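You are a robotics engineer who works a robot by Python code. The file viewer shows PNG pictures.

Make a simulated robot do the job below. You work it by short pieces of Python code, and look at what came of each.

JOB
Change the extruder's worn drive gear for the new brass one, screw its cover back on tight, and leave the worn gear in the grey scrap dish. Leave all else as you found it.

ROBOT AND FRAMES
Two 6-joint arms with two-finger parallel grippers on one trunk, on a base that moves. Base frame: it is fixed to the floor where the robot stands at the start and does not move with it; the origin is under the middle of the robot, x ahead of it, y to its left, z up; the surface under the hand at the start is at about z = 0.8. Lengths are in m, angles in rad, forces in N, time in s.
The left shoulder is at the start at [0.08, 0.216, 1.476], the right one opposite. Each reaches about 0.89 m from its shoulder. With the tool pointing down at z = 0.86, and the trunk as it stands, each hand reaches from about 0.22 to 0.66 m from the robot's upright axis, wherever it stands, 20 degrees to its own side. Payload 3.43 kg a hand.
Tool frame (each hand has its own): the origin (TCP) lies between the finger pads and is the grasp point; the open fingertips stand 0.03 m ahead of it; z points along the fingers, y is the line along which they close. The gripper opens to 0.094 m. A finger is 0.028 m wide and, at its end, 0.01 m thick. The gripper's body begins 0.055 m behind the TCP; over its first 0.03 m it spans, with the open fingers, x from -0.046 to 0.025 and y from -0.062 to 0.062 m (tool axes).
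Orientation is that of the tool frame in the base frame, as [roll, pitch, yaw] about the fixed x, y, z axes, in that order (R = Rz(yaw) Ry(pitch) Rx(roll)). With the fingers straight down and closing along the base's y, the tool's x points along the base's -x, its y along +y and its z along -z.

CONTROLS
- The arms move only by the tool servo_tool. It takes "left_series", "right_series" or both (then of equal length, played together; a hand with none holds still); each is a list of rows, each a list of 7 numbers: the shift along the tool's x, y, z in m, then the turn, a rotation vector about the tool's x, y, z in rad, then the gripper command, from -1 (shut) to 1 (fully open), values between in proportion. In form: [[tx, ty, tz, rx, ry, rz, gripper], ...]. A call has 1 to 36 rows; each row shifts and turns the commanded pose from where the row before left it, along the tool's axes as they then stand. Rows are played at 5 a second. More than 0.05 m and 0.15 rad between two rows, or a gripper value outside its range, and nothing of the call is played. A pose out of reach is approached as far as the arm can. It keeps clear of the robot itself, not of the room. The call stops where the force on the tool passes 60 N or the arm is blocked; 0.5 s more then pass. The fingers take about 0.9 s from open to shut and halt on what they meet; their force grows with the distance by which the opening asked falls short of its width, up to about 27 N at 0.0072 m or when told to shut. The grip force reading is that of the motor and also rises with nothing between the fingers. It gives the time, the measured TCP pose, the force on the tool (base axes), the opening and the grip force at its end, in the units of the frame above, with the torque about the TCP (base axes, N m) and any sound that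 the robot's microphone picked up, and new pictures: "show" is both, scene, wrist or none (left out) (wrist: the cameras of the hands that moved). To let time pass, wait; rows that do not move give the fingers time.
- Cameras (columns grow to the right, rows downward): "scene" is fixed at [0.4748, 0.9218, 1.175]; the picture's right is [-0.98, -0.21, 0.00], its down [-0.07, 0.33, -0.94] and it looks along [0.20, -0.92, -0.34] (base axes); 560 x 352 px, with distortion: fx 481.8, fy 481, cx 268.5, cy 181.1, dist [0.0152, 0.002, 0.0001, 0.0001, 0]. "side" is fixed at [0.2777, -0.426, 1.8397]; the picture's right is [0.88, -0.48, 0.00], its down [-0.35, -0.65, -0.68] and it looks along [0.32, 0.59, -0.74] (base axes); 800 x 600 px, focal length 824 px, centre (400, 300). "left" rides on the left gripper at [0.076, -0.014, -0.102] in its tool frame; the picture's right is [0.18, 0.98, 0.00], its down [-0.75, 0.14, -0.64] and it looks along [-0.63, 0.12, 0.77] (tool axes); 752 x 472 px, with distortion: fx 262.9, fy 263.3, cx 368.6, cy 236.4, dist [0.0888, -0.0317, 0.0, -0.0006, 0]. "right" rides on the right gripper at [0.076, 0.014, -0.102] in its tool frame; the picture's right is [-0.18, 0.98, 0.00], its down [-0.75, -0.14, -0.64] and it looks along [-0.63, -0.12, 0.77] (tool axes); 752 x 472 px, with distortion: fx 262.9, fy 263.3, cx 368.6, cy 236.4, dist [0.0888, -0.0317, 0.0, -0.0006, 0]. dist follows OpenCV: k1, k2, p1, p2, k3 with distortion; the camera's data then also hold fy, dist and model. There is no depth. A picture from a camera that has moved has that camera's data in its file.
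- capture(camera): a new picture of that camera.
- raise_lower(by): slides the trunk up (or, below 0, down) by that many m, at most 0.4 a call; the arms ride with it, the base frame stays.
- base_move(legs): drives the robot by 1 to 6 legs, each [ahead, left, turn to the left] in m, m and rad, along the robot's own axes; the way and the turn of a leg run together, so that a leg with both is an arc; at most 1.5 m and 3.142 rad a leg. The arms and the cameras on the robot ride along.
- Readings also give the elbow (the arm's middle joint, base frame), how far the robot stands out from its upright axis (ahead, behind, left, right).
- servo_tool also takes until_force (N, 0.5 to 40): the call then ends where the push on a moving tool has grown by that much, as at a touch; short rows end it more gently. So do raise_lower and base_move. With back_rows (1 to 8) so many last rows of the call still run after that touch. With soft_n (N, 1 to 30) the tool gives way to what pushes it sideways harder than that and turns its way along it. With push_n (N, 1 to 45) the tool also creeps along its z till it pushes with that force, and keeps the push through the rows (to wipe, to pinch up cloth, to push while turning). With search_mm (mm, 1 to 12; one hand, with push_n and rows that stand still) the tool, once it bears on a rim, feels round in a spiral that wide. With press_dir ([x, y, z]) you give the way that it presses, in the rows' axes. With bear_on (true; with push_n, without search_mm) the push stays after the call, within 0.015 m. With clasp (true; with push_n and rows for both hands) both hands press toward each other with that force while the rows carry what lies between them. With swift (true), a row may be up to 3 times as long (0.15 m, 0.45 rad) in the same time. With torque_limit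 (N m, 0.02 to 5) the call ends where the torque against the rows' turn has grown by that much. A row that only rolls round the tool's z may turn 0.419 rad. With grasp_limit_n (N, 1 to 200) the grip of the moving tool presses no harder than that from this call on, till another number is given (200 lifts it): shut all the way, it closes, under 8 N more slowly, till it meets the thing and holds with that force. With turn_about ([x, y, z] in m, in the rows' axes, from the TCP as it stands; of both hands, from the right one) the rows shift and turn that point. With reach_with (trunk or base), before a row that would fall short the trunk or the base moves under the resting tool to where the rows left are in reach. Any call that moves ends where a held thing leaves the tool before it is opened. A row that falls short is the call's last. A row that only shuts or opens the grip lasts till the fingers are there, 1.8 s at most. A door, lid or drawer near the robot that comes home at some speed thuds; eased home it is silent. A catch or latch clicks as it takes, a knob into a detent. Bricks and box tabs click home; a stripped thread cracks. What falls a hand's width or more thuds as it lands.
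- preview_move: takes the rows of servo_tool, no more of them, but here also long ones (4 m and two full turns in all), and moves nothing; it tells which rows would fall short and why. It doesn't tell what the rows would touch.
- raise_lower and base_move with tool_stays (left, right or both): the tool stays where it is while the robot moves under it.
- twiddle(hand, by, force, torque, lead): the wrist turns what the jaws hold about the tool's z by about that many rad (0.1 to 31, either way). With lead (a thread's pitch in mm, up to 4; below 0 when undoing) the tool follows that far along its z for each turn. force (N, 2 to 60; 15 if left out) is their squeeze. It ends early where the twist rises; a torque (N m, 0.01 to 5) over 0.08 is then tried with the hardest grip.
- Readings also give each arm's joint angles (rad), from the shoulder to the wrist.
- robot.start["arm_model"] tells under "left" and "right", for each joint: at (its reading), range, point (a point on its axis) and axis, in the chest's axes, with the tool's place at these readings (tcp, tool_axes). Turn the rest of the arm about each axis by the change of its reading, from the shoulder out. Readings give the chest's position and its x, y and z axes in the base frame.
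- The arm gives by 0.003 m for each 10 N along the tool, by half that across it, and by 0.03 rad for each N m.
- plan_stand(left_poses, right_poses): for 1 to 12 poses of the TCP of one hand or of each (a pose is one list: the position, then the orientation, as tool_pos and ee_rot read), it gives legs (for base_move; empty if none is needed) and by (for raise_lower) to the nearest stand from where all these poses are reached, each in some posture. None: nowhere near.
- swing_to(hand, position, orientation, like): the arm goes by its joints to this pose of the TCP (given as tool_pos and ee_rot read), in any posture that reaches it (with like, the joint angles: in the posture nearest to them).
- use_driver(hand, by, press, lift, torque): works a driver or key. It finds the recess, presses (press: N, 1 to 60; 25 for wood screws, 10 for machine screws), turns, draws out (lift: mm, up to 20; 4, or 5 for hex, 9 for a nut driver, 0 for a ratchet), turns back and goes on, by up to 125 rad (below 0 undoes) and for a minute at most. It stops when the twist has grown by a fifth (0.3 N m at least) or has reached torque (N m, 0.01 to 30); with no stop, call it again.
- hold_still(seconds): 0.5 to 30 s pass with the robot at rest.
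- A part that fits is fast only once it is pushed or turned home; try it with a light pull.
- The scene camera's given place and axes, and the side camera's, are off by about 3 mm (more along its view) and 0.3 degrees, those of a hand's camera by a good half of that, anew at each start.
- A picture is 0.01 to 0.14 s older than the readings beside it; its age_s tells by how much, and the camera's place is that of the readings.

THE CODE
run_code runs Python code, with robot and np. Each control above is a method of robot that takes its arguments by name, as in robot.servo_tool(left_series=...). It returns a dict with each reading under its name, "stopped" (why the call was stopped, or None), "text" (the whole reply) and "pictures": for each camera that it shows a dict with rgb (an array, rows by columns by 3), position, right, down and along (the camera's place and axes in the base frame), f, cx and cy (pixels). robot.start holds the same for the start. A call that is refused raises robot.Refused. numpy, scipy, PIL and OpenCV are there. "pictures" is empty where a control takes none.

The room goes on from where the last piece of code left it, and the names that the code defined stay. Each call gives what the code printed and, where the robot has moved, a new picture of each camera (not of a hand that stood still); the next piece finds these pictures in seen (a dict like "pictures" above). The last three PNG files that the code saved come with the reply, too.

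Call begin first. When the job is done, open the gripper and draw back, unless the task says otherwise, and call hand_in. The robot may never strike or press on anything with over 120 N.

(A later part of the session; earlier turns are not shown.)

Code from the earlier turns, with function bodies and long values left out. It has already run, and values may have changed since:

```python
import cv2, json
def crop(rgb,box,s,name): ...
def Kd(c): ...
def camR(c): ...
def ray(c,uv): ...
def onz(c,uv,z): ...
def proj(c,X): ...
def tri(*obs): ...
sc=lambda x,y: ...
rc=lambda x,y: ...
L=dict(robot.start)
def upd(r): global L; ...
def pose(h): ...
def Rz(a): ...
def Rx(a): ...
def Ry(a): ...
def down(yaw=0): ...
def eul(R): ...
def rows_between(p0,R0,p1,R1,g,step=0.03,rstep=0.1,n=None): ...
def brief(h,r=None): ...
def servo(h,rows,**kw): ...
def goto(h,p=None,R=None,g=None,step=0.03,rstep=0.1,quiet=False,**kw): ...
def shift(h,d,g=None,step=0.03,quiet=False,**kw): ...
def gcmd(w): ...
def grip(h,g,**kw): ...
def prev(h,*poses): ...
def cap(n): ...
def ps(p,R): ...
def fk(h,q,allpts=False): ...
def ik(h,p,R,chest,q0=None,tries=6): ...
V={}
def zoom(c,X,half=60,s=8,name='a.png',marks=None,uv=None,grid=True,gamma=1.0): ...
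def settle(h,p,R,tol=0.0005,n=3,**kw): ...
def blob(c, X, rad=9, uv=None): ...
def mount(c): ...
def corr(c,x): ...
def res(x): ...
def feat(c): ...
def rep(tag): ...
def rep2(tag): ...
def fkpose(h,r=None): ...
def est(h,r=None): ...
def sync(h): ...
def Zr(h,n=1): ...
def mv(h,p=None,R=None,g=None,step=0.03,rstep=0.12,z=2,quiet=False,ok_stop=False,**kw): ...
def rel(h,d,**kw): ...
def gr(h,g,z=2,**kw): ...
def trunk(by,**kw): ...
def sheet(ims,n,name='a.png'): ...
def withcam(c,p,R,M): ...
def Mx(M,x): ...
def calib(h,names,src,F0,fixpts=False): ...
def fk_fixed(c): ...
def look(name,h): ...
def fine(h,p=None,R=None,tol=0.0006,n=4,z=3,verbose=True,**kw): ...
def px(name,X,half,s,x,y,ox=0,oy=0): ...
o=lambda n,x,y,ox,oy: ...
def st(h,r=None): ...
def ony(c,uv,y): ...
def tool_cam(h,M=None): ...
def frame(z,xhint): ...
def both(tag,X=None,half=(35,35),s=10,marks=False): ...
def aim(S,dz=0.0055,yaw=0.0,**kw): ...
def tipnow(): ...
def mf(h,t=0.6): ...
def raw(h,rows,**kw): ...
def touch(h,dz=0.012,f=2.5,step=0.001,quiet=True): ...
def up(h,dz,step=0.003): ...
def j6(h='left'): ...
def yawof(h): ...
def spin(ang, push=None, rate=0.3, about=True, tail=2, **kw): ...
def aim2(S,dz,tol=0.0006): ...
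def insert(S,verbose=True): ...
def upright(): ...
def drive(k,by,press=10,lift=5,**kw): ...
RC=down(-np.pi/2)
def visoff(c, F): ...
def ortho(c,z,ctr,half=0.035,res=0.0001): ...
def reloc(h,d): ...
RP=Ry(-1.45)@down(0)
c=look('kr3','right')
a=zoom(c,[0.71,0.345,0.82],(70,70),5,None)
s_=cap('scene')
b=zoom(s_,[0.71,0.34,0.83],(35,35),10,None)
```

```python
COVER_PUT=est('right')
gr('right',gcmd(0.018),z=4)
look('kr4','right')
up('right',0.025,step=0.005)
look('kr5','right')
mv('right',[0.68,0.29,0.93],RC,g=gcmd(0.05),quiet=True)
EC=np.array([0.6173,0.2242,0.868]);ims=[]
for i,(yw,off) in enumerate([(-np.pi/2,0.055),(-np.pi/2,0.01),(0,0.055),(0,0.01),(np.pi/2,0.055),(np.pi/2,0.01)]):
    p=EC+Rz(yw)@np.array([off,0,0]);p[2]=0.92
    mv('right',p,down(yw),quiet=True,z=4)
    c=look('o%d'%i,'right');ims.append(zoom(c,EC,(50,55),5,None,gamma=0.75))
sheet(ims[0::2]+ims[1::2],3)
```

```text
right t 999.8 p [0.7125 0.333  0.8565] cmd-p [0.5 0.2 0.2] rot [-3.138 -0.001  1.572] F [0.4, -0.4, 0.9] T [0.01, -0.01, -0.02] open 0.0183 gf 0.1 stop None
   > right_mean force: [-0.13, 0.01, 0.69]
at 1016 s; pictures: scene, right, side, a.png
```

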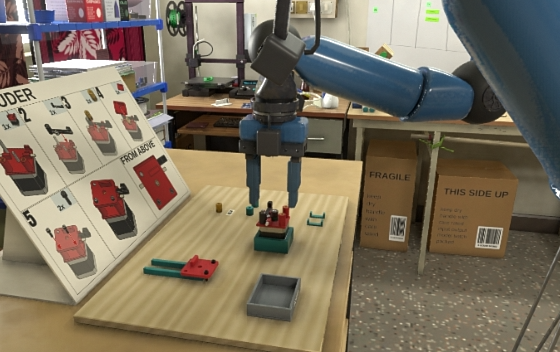

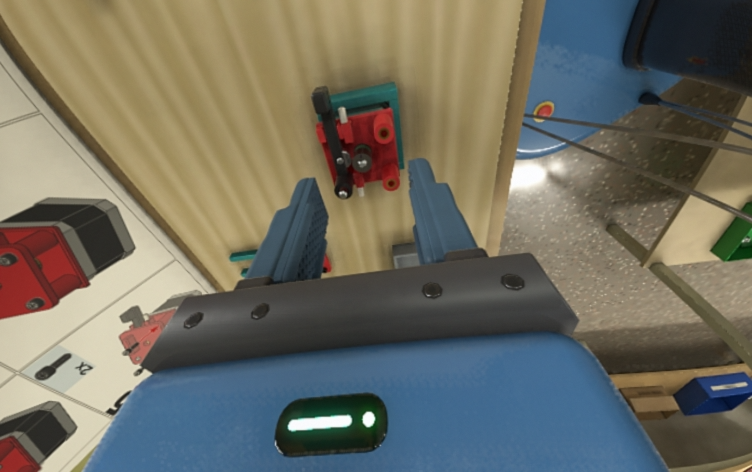

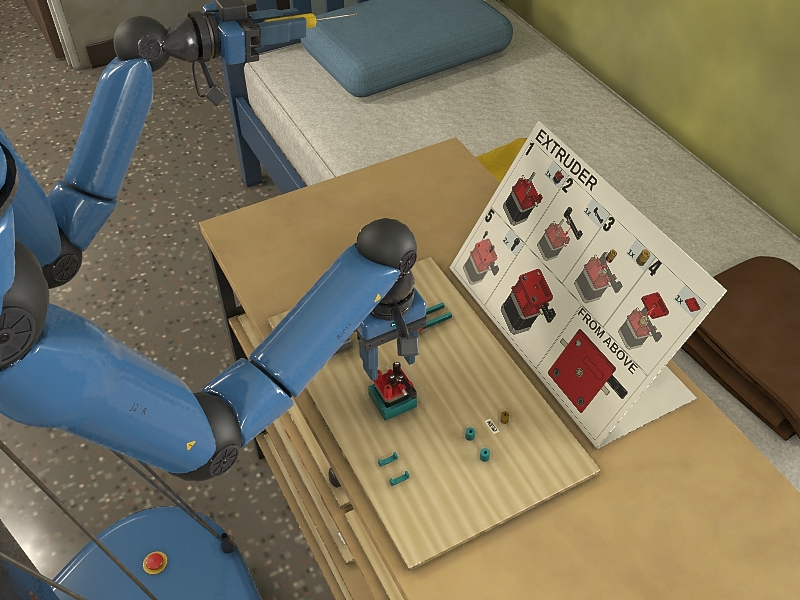

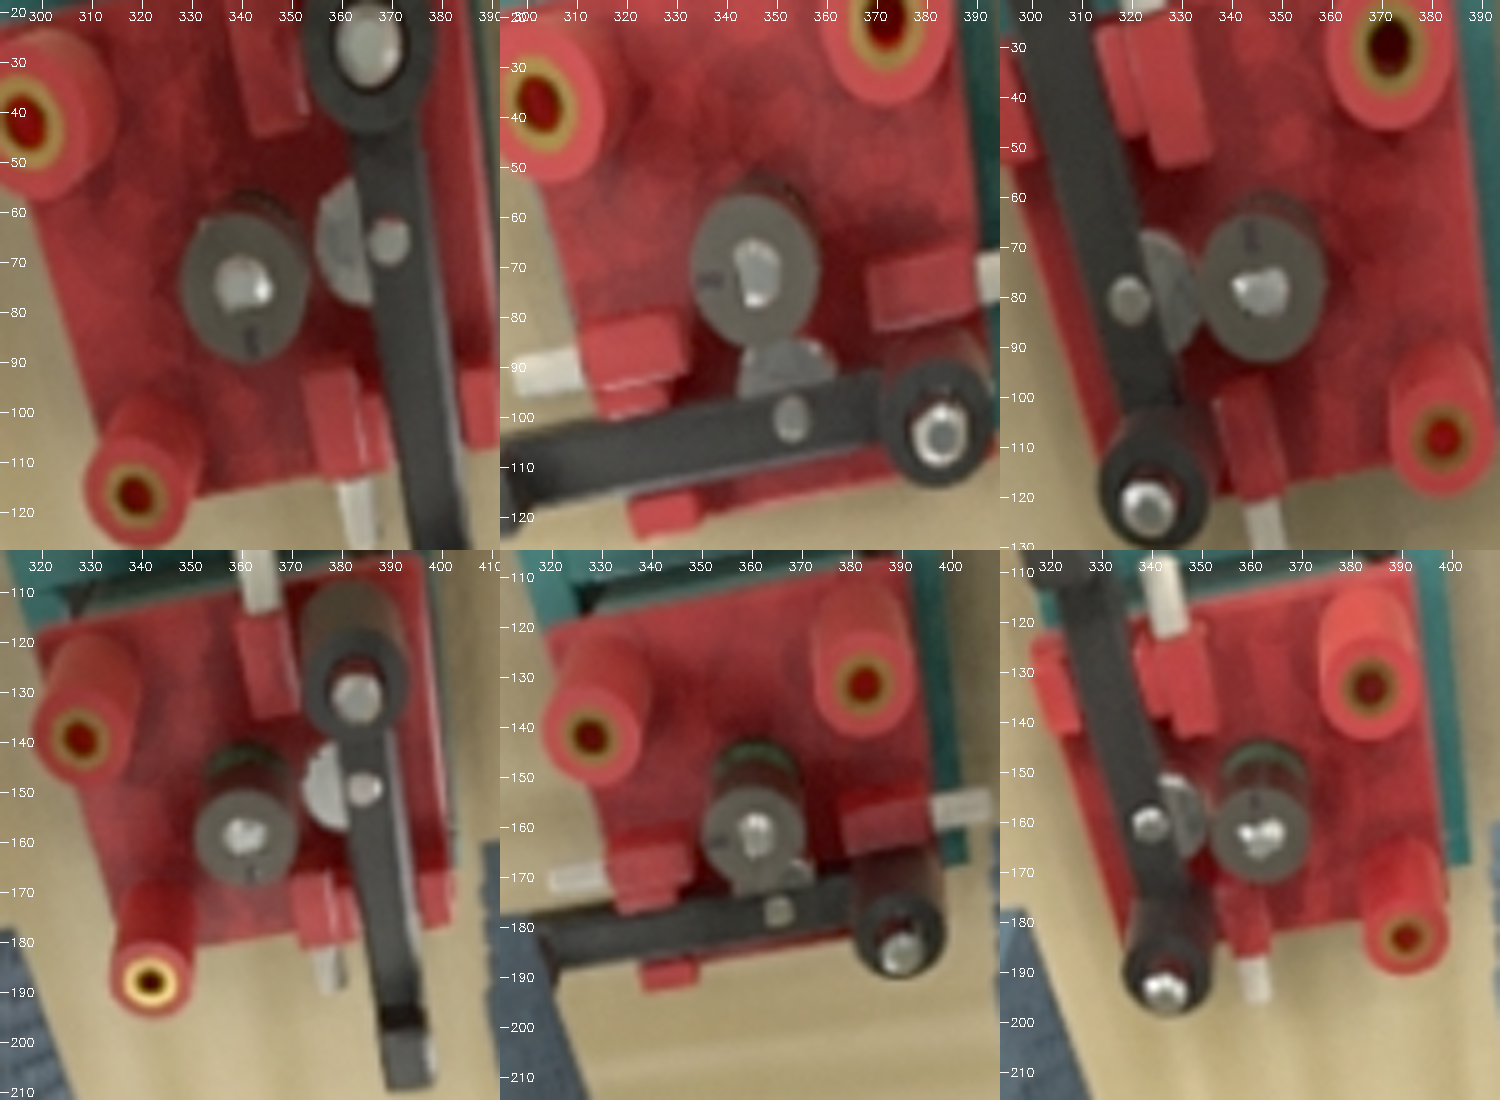

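```python
EC0=EC.copy()
cell={'o0':(0,0),'o2':(500,0),'o4':(1000,0),'o1':(0,550),'o3':(500,550),'o5':(1000,550)}
def oo(n,x,y): return px(n,EC0,(50,55),5,x,y,*cell[n])
pts={
'gear':[('o0',244,288),('o2',755,271),('o4',1262,287),('o1',245,837),('o3',754,833),('o5',1261,833)],
'mark':[('o0',252,342),('o2',711,281),('o4',1250,237),('o1',251,874),('o3',718,843),('o5',1256,802)],
'postL':[('o0',25,124),('o2',886,17),('o4',1443,439),('o1',81,738),('o3',865,684),('o5',1406,937)],
'postR':[('o0',135,495),('o2',544,102),('o4',1390,47),('o1',151,981),('o3',590,737),('o5',1371,687)],
'pin':[('o0',369,45),('o2',940,436),('o4',1148,510),('o1',357,698),('o3',902,953),('o5',1165,991)],
'boss':[('o0',368,45),('o2',938,423),('o4',1153,489),('o1',355,682),('o3',899,934),('o5',1166,976)],
'axle':[('o0',389,241),('o2',792,417),('o4',1129,300),('o1',364,788),('o3',778,911),('o5',1151,823)],
}
PT={}
for k,v in pts.items():
    X,e=tri(*[oo(*t) for t in v]);PT[k]=X;print(k,X,e)
for k in PT: print(k,((PT[k]-PT['gear'])*1000).round(1))
d=PT['mark']-PT['gear'];print('mark dir',np.degrees(np.arctan2(d[1],d[0])))
im=ortho(V['o2'],PT['postL'][2],PT['gear'],0.03,0.00006);im2=ortho(V['o4'],PT['postL'][2],PT['gear'],0.03,0.00006)
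sheet([cv2.resize(x,(750,750)) for x in (im,im2)],2)
```

```text
gear [0.6164 0.2244 0.8707] [0.79, 0.27, 0.53, 0.17, 0.33, 0.61]
mark [0.6163 0.2202 0.8718] [0.77, 0.31, 0.53, 0.25, 0.38, 0.8]
postL [0.6011 0.24   0.8734] [0.89, 0.19, 0.67, 0.27, 0.36, 0.63]
postR [0.601  0.2093 0.8734] [0.7, 0.57, 0.51, 0.26, 0.4, 0.75]
pin [0.6319 0.2399 0.8772] [0.83, 0.19, 0.76, 0.24, 0.28, 0.77]
boss [0.6319 0.2398 0.8727] [0.92, 0.2, 0.21, 0.45, 0.2, 0.31]
axle [0.631  0.2243 0.8625] [0.71, 0.23, 0.5, 0.3, 0.45, 0.81]
gear [0. 0. 0.]
mark [-0.1 -4.3  1.1]
postL [-15.4  15.6   2.7]
postR [-15.4 -15.2   2.7]
pin [15.5 15.5  6.5]
boss [15.5 15.4  2. ]
axle [14.5 -0.1 -8.2]
mark dir -91.9959053488096
at 1016 s; pictures: a.png
```

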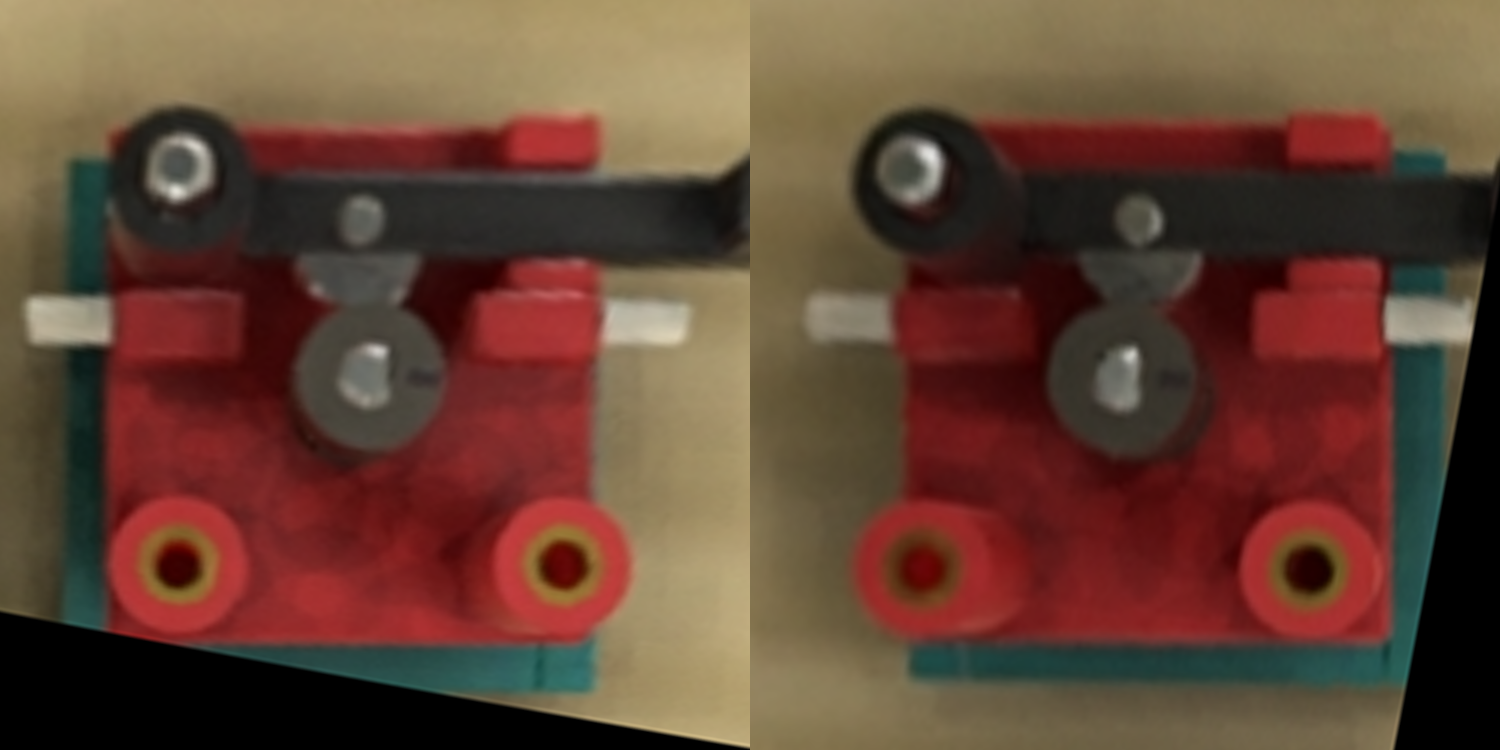

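```python
from scipy import ndimage as ndi
def ring(c,X,half=0.0045,res=0.00005):
    # centre of a brass insert ring, in the plane of X; returns its offset from X
    im=ortho(c,X[2],X,half+0.002,res).astype(float)
    f=(im[...,1]+8)/(im[...,0]+8)*np.clip(im[...,0]/np.percentile(im[...,0],60),0,1)
    n=f.shape[0];k=int(0.004/res);yy,xx=np.mgrid[-k:k+1,-k:k+1]*res;rr=np.hypot(xx,yy)
    T=((rr>0.0020)&(rr<0.0029)).astype(float);T2=((rr>0.0033)&(rr<0.004))|(rr<0.0013)
    T=T/T.sum()-T2/T2.sum()
    sc=cv2.filter2D(f,-1,T)[k:-k,k:-k]
    i,j=np.unravel_index(sc.argmax(),sc.shape)
    return np.array([-(i+k-n/2+.5)*res,-(j+k-n/2+.5)*res,0]),sc.max()
for n in cell: print(n,[(ring(V[n],PT[k])[0][:2]*1000).round(2).tolist()+[round(ring(V[n],PT[k])[1],2)] for k in ('postL','postR')])
GC=np.array([0.6164,0.2244,0.8715])
RT=Rx(np.pi/4)@down(-np.pi/2)
CORN=np.array([-0.014,0,0.03])
def tcp_for(corner,R): return np.array(corner)-R@CORN
print(prev('right',([0.617,0.21,0.925],down(0)),([0.617,0.21,0.925],down(-np.pi/2)),(tcp_for(GC+[0,0,0.02],RT),RT),(tcp_for(GC+[0,0,-0.007],RT),RT)))
mv('right',[0.617,0.21,0.925],down(0),quiet=True)
mv('right',[0.617,0.21,0.925],down(-np.pi/2),quiet=True)
fine('right',tcp_for(GC+[0,0,0.02],RT),RT)
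gr('right',gcmd(0.018),z=4)
c=look('w1','right');print([ring(c,PT[k]) for k in ('postL','postR')])
zoom(c,GC,(60,60),8,'a.png',marks=[GC,PT['postL'],PT['postR'],PT['pin']],gamma=.75)
```

```text
o0 [[0.12, -0.82, np.float64(0.36)], [0.02, -0.78, np.float64(0.23)]]
o2 [[0.23, 0.12, np.float64(0.35)], [0.23, 0.08, np.float64(0.3)]]
o4 [[-0.18, 0.57, np.float64(0.11)], [-0.12, 0.43, np.float64(0.27)]]
o1 [[0.12, 0.02, np.float64(0.24)], [0.08, -0.02, np.float64(0.34)]]
o3 [[0.28, 0.12, np.float64(0.18)], [0.43, -0.08, np.float64(0.16)]]
o5 [[-0.43, -0.28, np.float64(0.13)], [-0.52, -0.33, np.float64(0.06)]]
every row is in reach
right t 1026.0 p [0.6167 0.2128 0.9224] cmd-p [-0.3  0.3  0.3] rot [-3.136 -0.788  1.567] F [-0.7, -0.9, 0.0] T [-0.03, -0.04, 0.0] open 0.0503 gf 0.1 stop None
right t 1028.9 p [0.6175 0.2127 0.9226] cmd-p [-1.1  0.4  0. ] rot [-3.134 -0.788  1.564] F [0.4, 0.1, 0.1] T [-0.01, -0.02, 0.02] open 0.0178 gf 0.0 stop None
   > right_mean force: [0.05, -0.02, 0.1]
[(array([-0.    ,  0.0025,  0.    ]), np.float64(0.08001446236993637)), (array([-0.0006, -0.0016,  0.    ]), np.float64(0.10503762576309793))]
a.png origin 312 157 scale 8
at 1029 s; pictures: scene, right, side, a.png
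```

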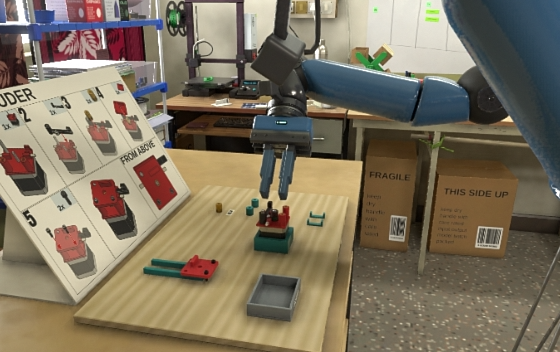

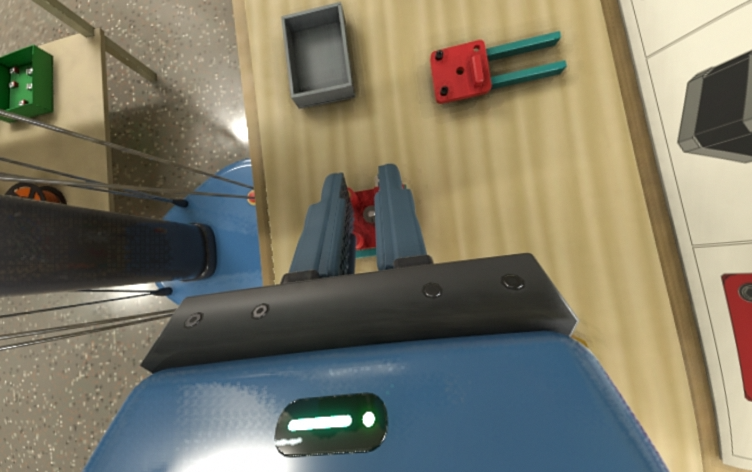

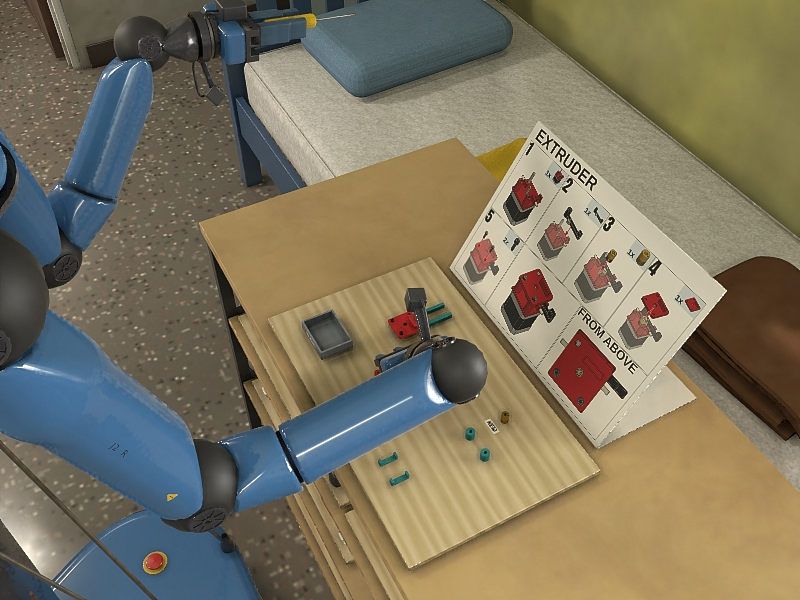

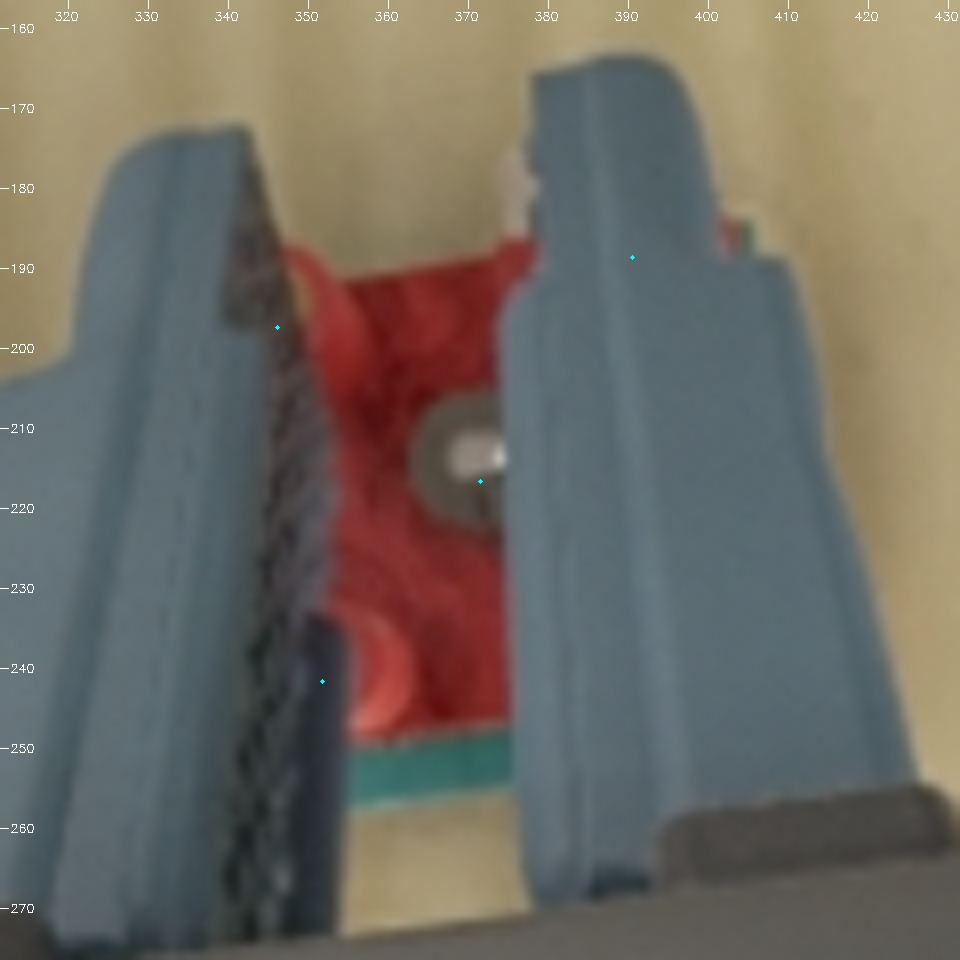

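```python
def relocposts(name,apply=True):
    c=look(name,'right');o=[ring(c,PT[k]) for k in ('postL','postR')]
    print('rings',[(np.round(d[:2]*1000,2).tolist(),round(float(s),2)) for d,s in o])
    d=np.mean([d for d,s in o],0)
    if apply:
        assert np.linalg.norm(o[0][0]-o[1][0])<0.0007
        reloc('right',d)
    return d
gr('right',gcmd(0.06),z=4)
relocposts('w2')
fine('right',tcp_for(GC+[0,0,0.008],RT),RT,tol=0.0005)
relocposts('w3')
fine('right',tcp_for(GC+[0,0,0.008],RT),RT,tol=0.0005)
relocposts('w4',False)
zoom(V['w4'],GC,(60,60),8,'a.png',marks=[GC,PT['postL'],PT['postR'],PT['pin']],gamma=.75)
```

```text
right t 1030.5 p [0.6175 0.2126 0.923 ] cmd-p [-1.1  0.4 -0.4] rot [-3.134 -0.787  1.565] F [0.6, -0.7, 0.3] T [-0.02, 0.03, 0.02] open 0.06 gf 0.0 stop None
   > right_mean force: [0.15, 0.17, 0.06]
rings [([-0.38, 1.92], 0.26), ([-0.23, 1.63], 0.18)]
right t 1035.0 p [0.6158 0.2132 0.9115] cmd-p [ 0.6 -0.1 -0.9] rot [ 3.136 -0.782  1.573] F [0.3, 0.1, 0.6] T [-0.01, -0.02, 0.04] open 0.06 gf 0.0 stop None
rings [([-0.28, 0.28], 0.28), ([-0.23, 0.02], 0.26)]
right t 1036.8 p [0.6163 0.2135 0.9104] cmd-p [ 0.1 -0.4  0.2] rot [ 3.135 -0.782  1.573] F [0.2, -0.2, 0.7] T [-0.02, -0.02, 0.01] open 0.06 gf 0.0 stop None
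rings [([0.68, -0.23], 0.26), ([0.73, -0.57], 0.27)]
a.png origin 310 154 scale 8
at 1037 s; pictures: scene, right, side, a.png
```

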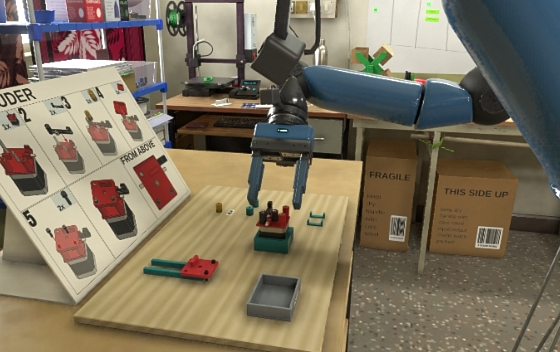

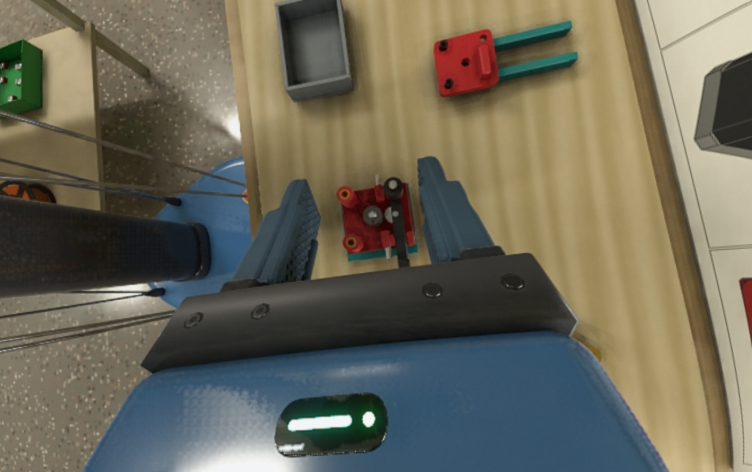

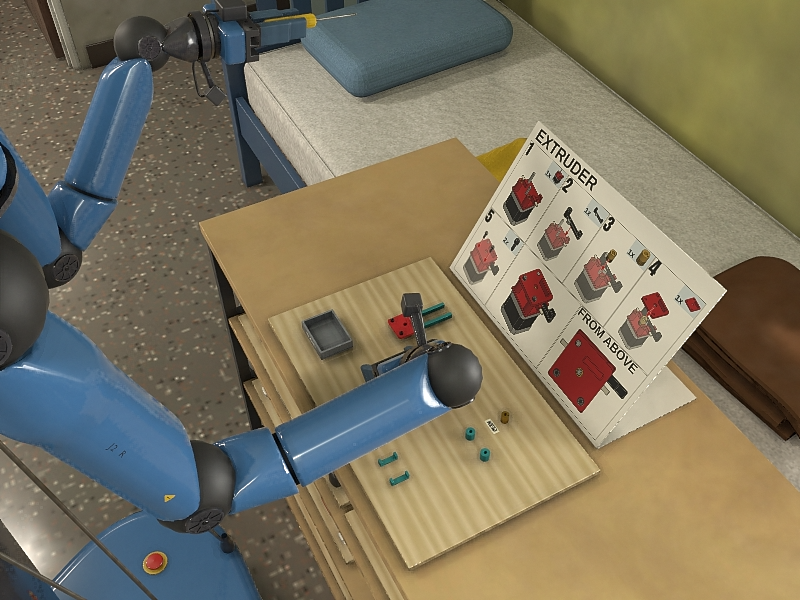

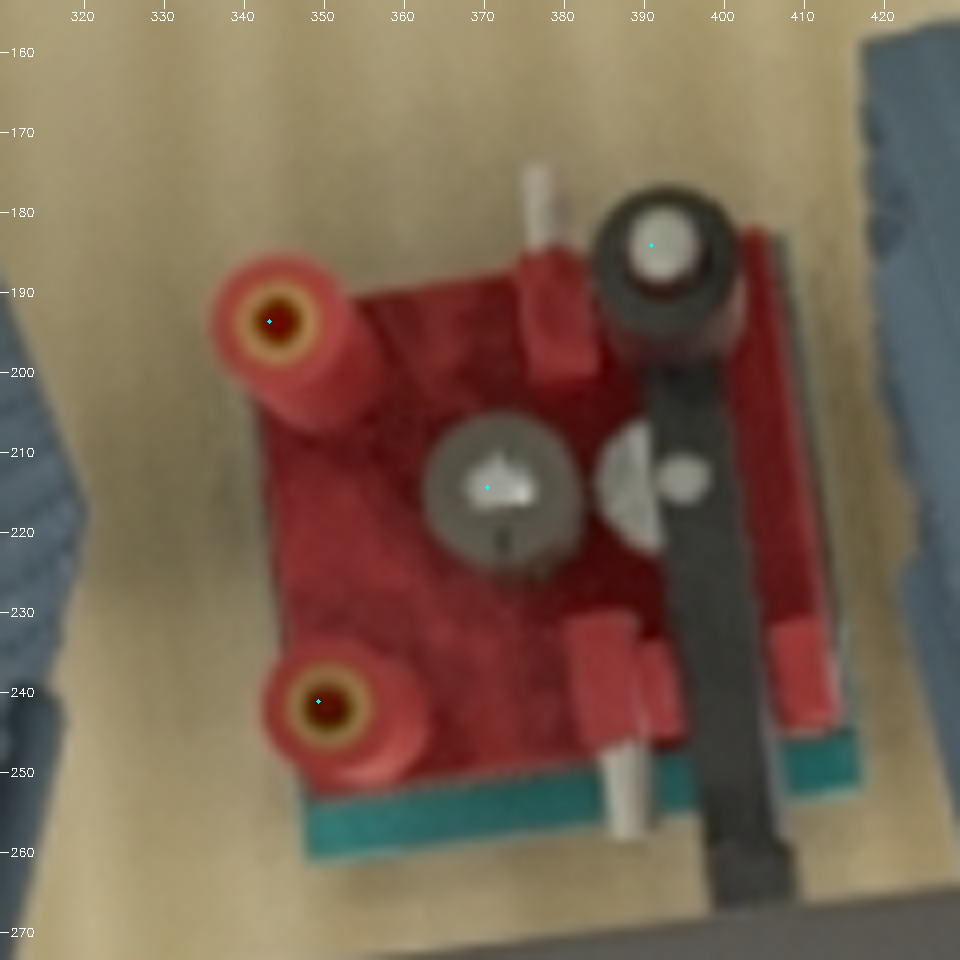

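```python
reloc('right',[0.0007,-0.0003,0])
gr('right',gcmd(0.018),z=4)
fine('right',tcp_for(GC+[0,0,0.004],RT),RT,tol=0.0005)
def corner(): p,R=est('right');return p+R@CORN
r=touch('right',0.0125,f=2.5,step=0.0008);st('right');print('corner',corner(),mf('right'))
c=look('w5','right');a=zoom(c,GC,(45,45),8,None,marks=[GC],gamma=.75)
s_=cap('scene');b=zoom(s_,GC,(36,36),10,None,gamma=.75)
sheet([a,b],2)
```

```text
right t 1039.6 p [0.6152 0.2135 0.9101] cmd-p [ 0.5 -0.1  0.5] rot [ 3.139 -0.78   1.57 ] F [-0.2, -0.1, -0.5] T [-0.01, -0.01, 0.02] open 0.0183 gf 0.1 stop None
   > right_mean force: [-0.12, 0.01, -0.1]
right t 1044.4 p [0.6161 0.2123 0.9066] cmd-p [0.3 0.7 0. ] rot [ 3.137 -0.781  1.572] F [-0.2, -0.3, 0.6] T [0.01, -0.01, 0.01] open 0.0183 gf 0.2 stop None
right t 1047.6 p [0.6167 0.2114 0.8976] cmd-p [0. 0. 0.] rot [ 3.136 -0.781  1.574] F [-0.2, -0.2, 0.8] T [0.0, 0.0, 0.04] open 0.0182 gf 0.1 stop stopped in row 14 (right hand): the force on the tool changed by as much as was asked; the commanded pose now lies on the row's line, as far along as the tool got
corner [0.6169 0.2226 0.8664] [-0.3  -0.28  0.65]
at 1048 s; pictures: scene, right, side, a.png
```

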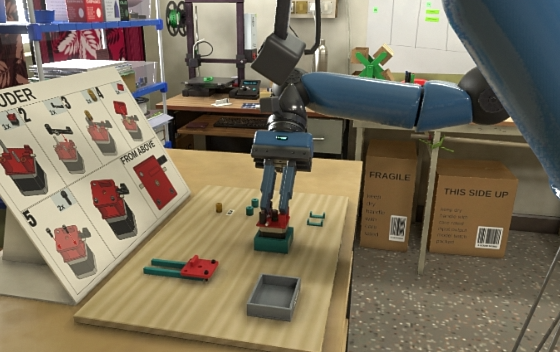

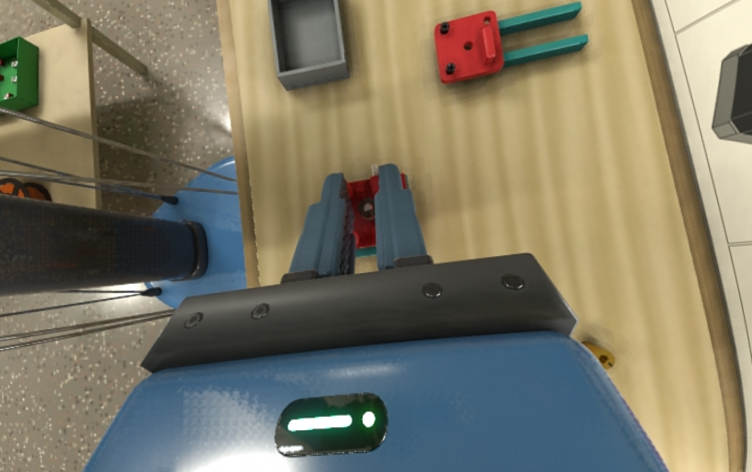

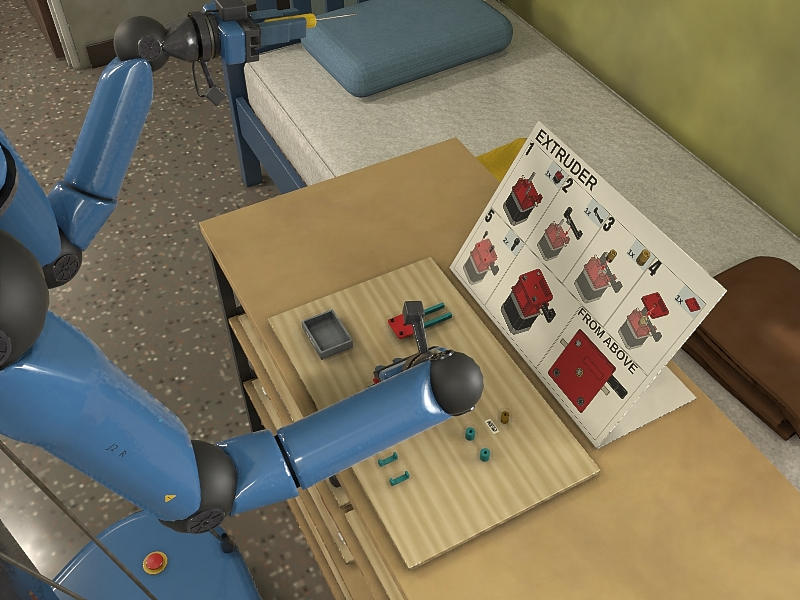

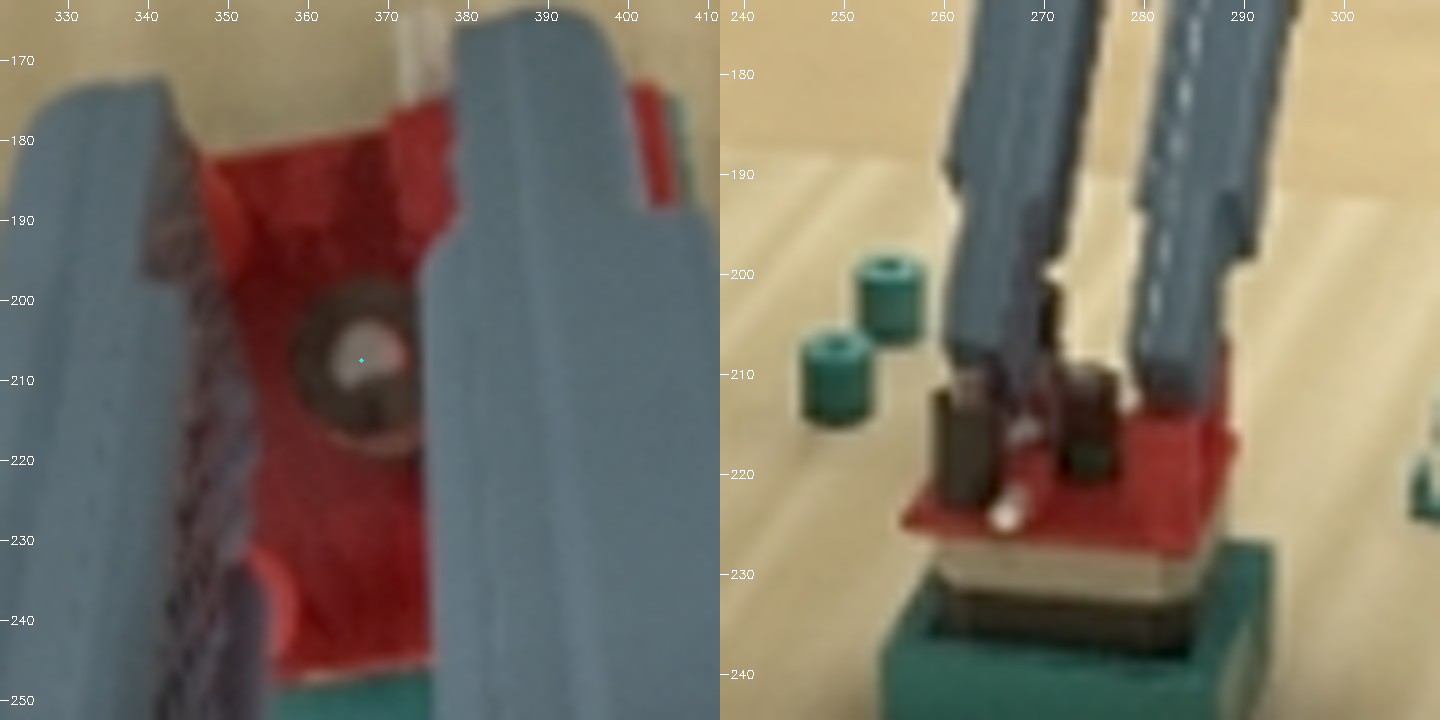

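```python
rel('right',[0,0.0018,0.0005],quiet=True,z=3);print(corner(),mf('right'))
r=touch('right',0.003,f=2.0,step=0.0005);print(corner(),mf('right'),r['stopped'])
rel('right',[0,0,0.0005],quiet=True,z=3);print(corner(),mf('right'))
gr('right',-1,grasp_limit_n=200,z=5);print(corner(),mf('right'))
c=look('w6','right');a=zoom(c,GC,(45,45),8,None,marks=[GC],gamma=.75)
s_=cap('scene');b=zoom(s_,GC,(36,36),10,None,gamma=.75)
sheet([a,b],2)
```

```text
[0.6162 0.2239 0.8664] [ 0.23 -1.88  1.28]
[0.6162 0.224  0.8664] [-0.03 -2.24  1.1 ] stopped in row 3 (right hand): the force on the tool changed by as much as was asked; the commanded pose now lies on the row's line, as far along as the tool got
[0.6163 0.2244 0.8676] [-0.21 -1.73  0.  ]
right t 1054.6 p [0.6157 0.2132 0.8986] cmd-p [ 0.4 -0.3 -0.6] rot [ 3.136 -0.781  1.573] F [1.7, 0.9, 1.0] T [0.0, -0.09, -0.04] open 0.0109 gf 27.1 stop None
   > right_mean force: [1.34, -0.26, 1.15]
[0.6158 0.2243 0.8674] [1.87 0.13 1.13]
at 1055 s; pictures: scene, right, side, a.png
```

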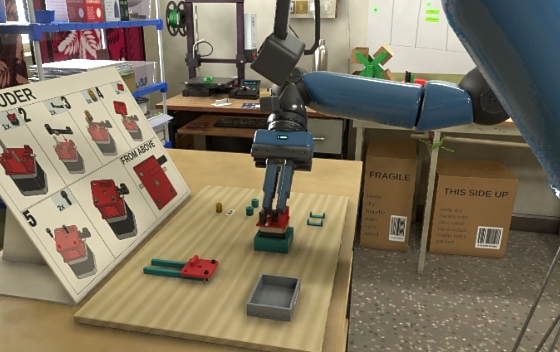

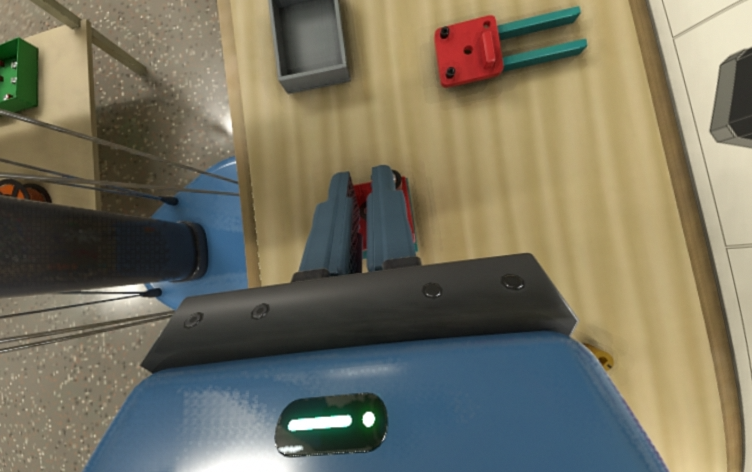

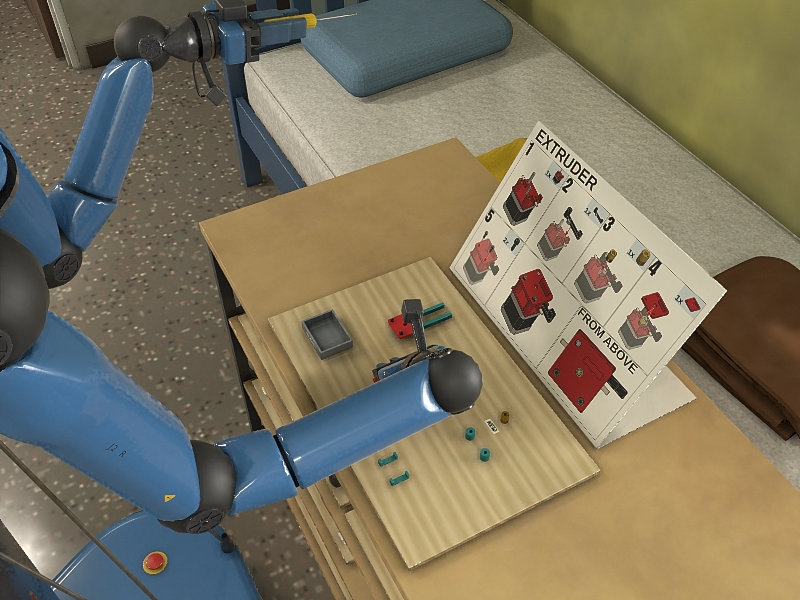

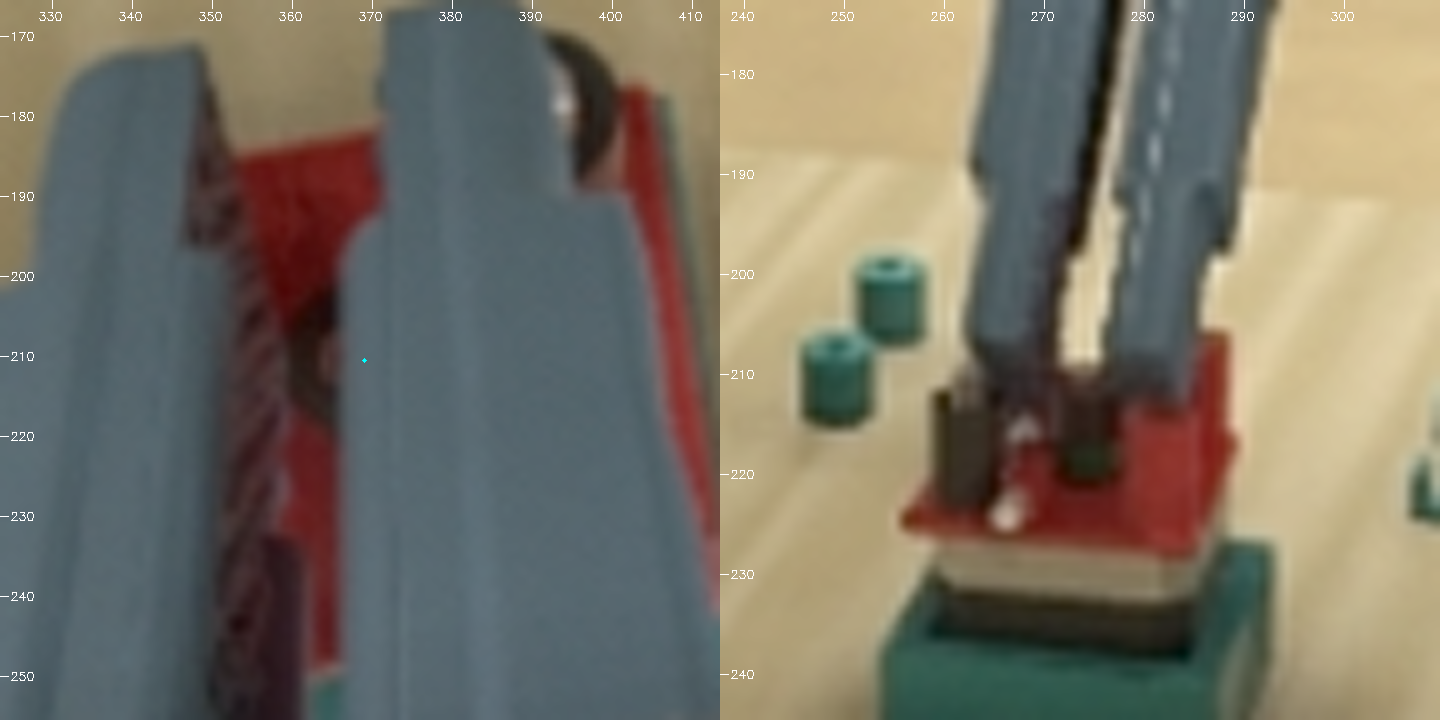

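```python
rel('right',[0.0004,0,0],quiet=True)
ims=[]
for i in range(3):
    r=rel('right',[0,0,0.002],step=0.0005,until_force=8,quiet=True);print(corner(),mf('right'),L['right_opening'],L['right_torque'],r['stopped'])
    s_=cap('scene');ims.append(zoom(s_,GC,(22,30),10,None,gamma=.75))
    if r['stopped'] or L['right_opening']<0.009: break
sheet(ims,3)
```

```text
[0.617  0.2245 0.869 ] [-0.53  0.16 -0.4 ] 0.0109 [-0.02, 0.03, 0.01] None
[0.6157 0.2247 0.8706] [ 0.67 -0.49  0.52] 0.0109 [-0.03, -0.02, 0.01] None
[0.616  0.2243 0.8722] [-0.5  -0.78 -0.23] 0.0109 [-0.03, 0.03, 0.02] None
at 1063 s; pictures: scene, right, side, a.png
```

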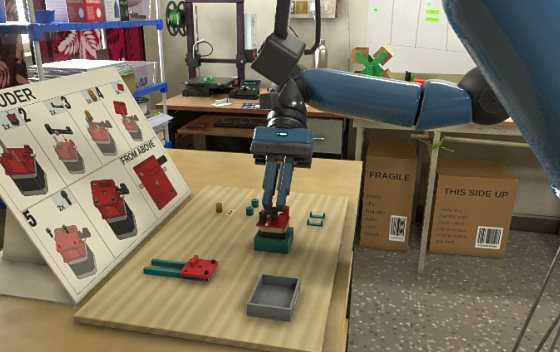

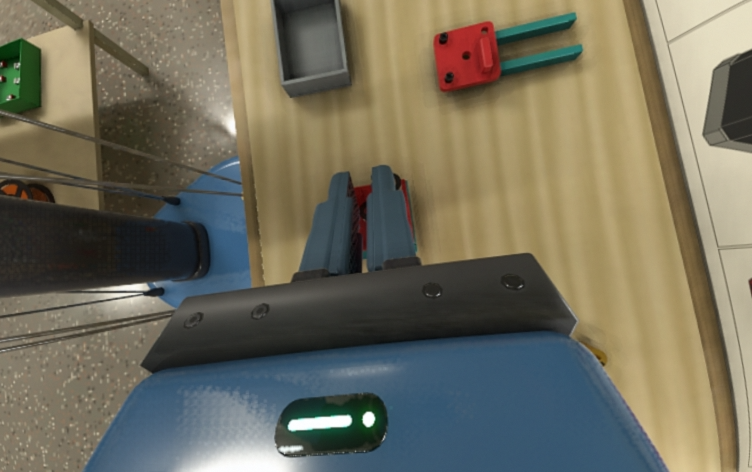

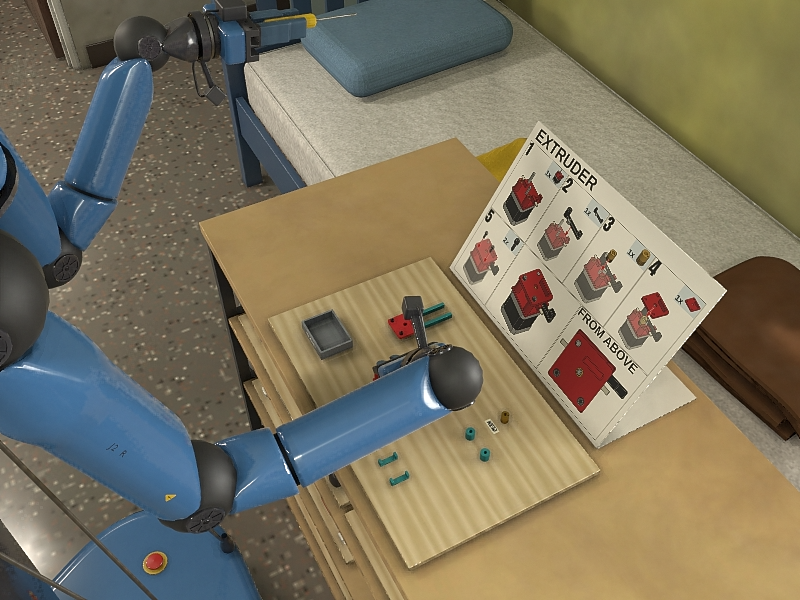

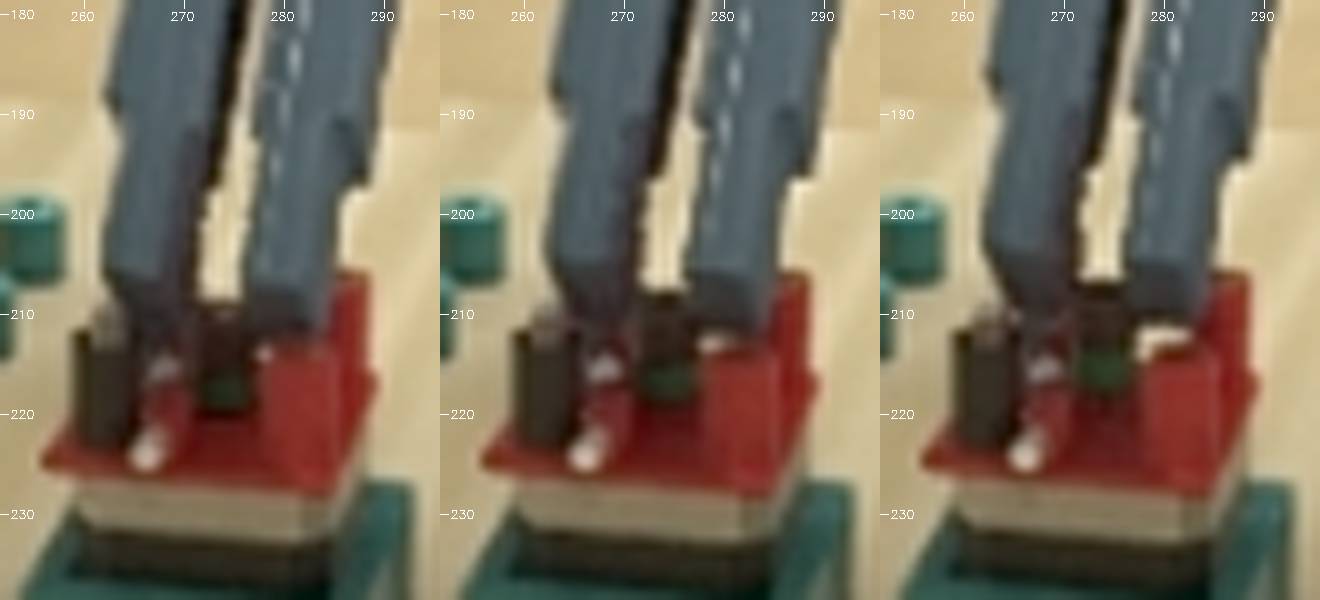

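```python
ims=[]
for dz in (0.005,0.005,0.012):
    r=rel('right',[0,0,dz],step=0.0007 if dz<0.01 else 0.002,until_force=4,quiet=True);print(corner(),mf('right'),L['right_opening'],L['right_torque'],r['stopped'])
    s_=cap('scene');ims.append(zoom(s_,GC+[0,0,0.01],(22,30),10,None,gamma=.75))
    if r['stopped'] or L['right_opening']<0.009: break
sheet(ims,3)
```

```text
[0.6158 0.2248 0.8773] [ 0.8   0.03 -0.11] 0.0109 [0.0, -0.03, 0.03] None
[0.6168 0.2245 0.8818] [-0.69 -0.2  -0.25] 0.0109 [-0.01, 0.01, 0.0] None
[0.6165 0.2254 0.8937] [-0.01 -0.19 -0.28] 0.0109 [0.0, 0.02, -0.03] None
at 1071 s; pictures: scene, right, side, a.png
```

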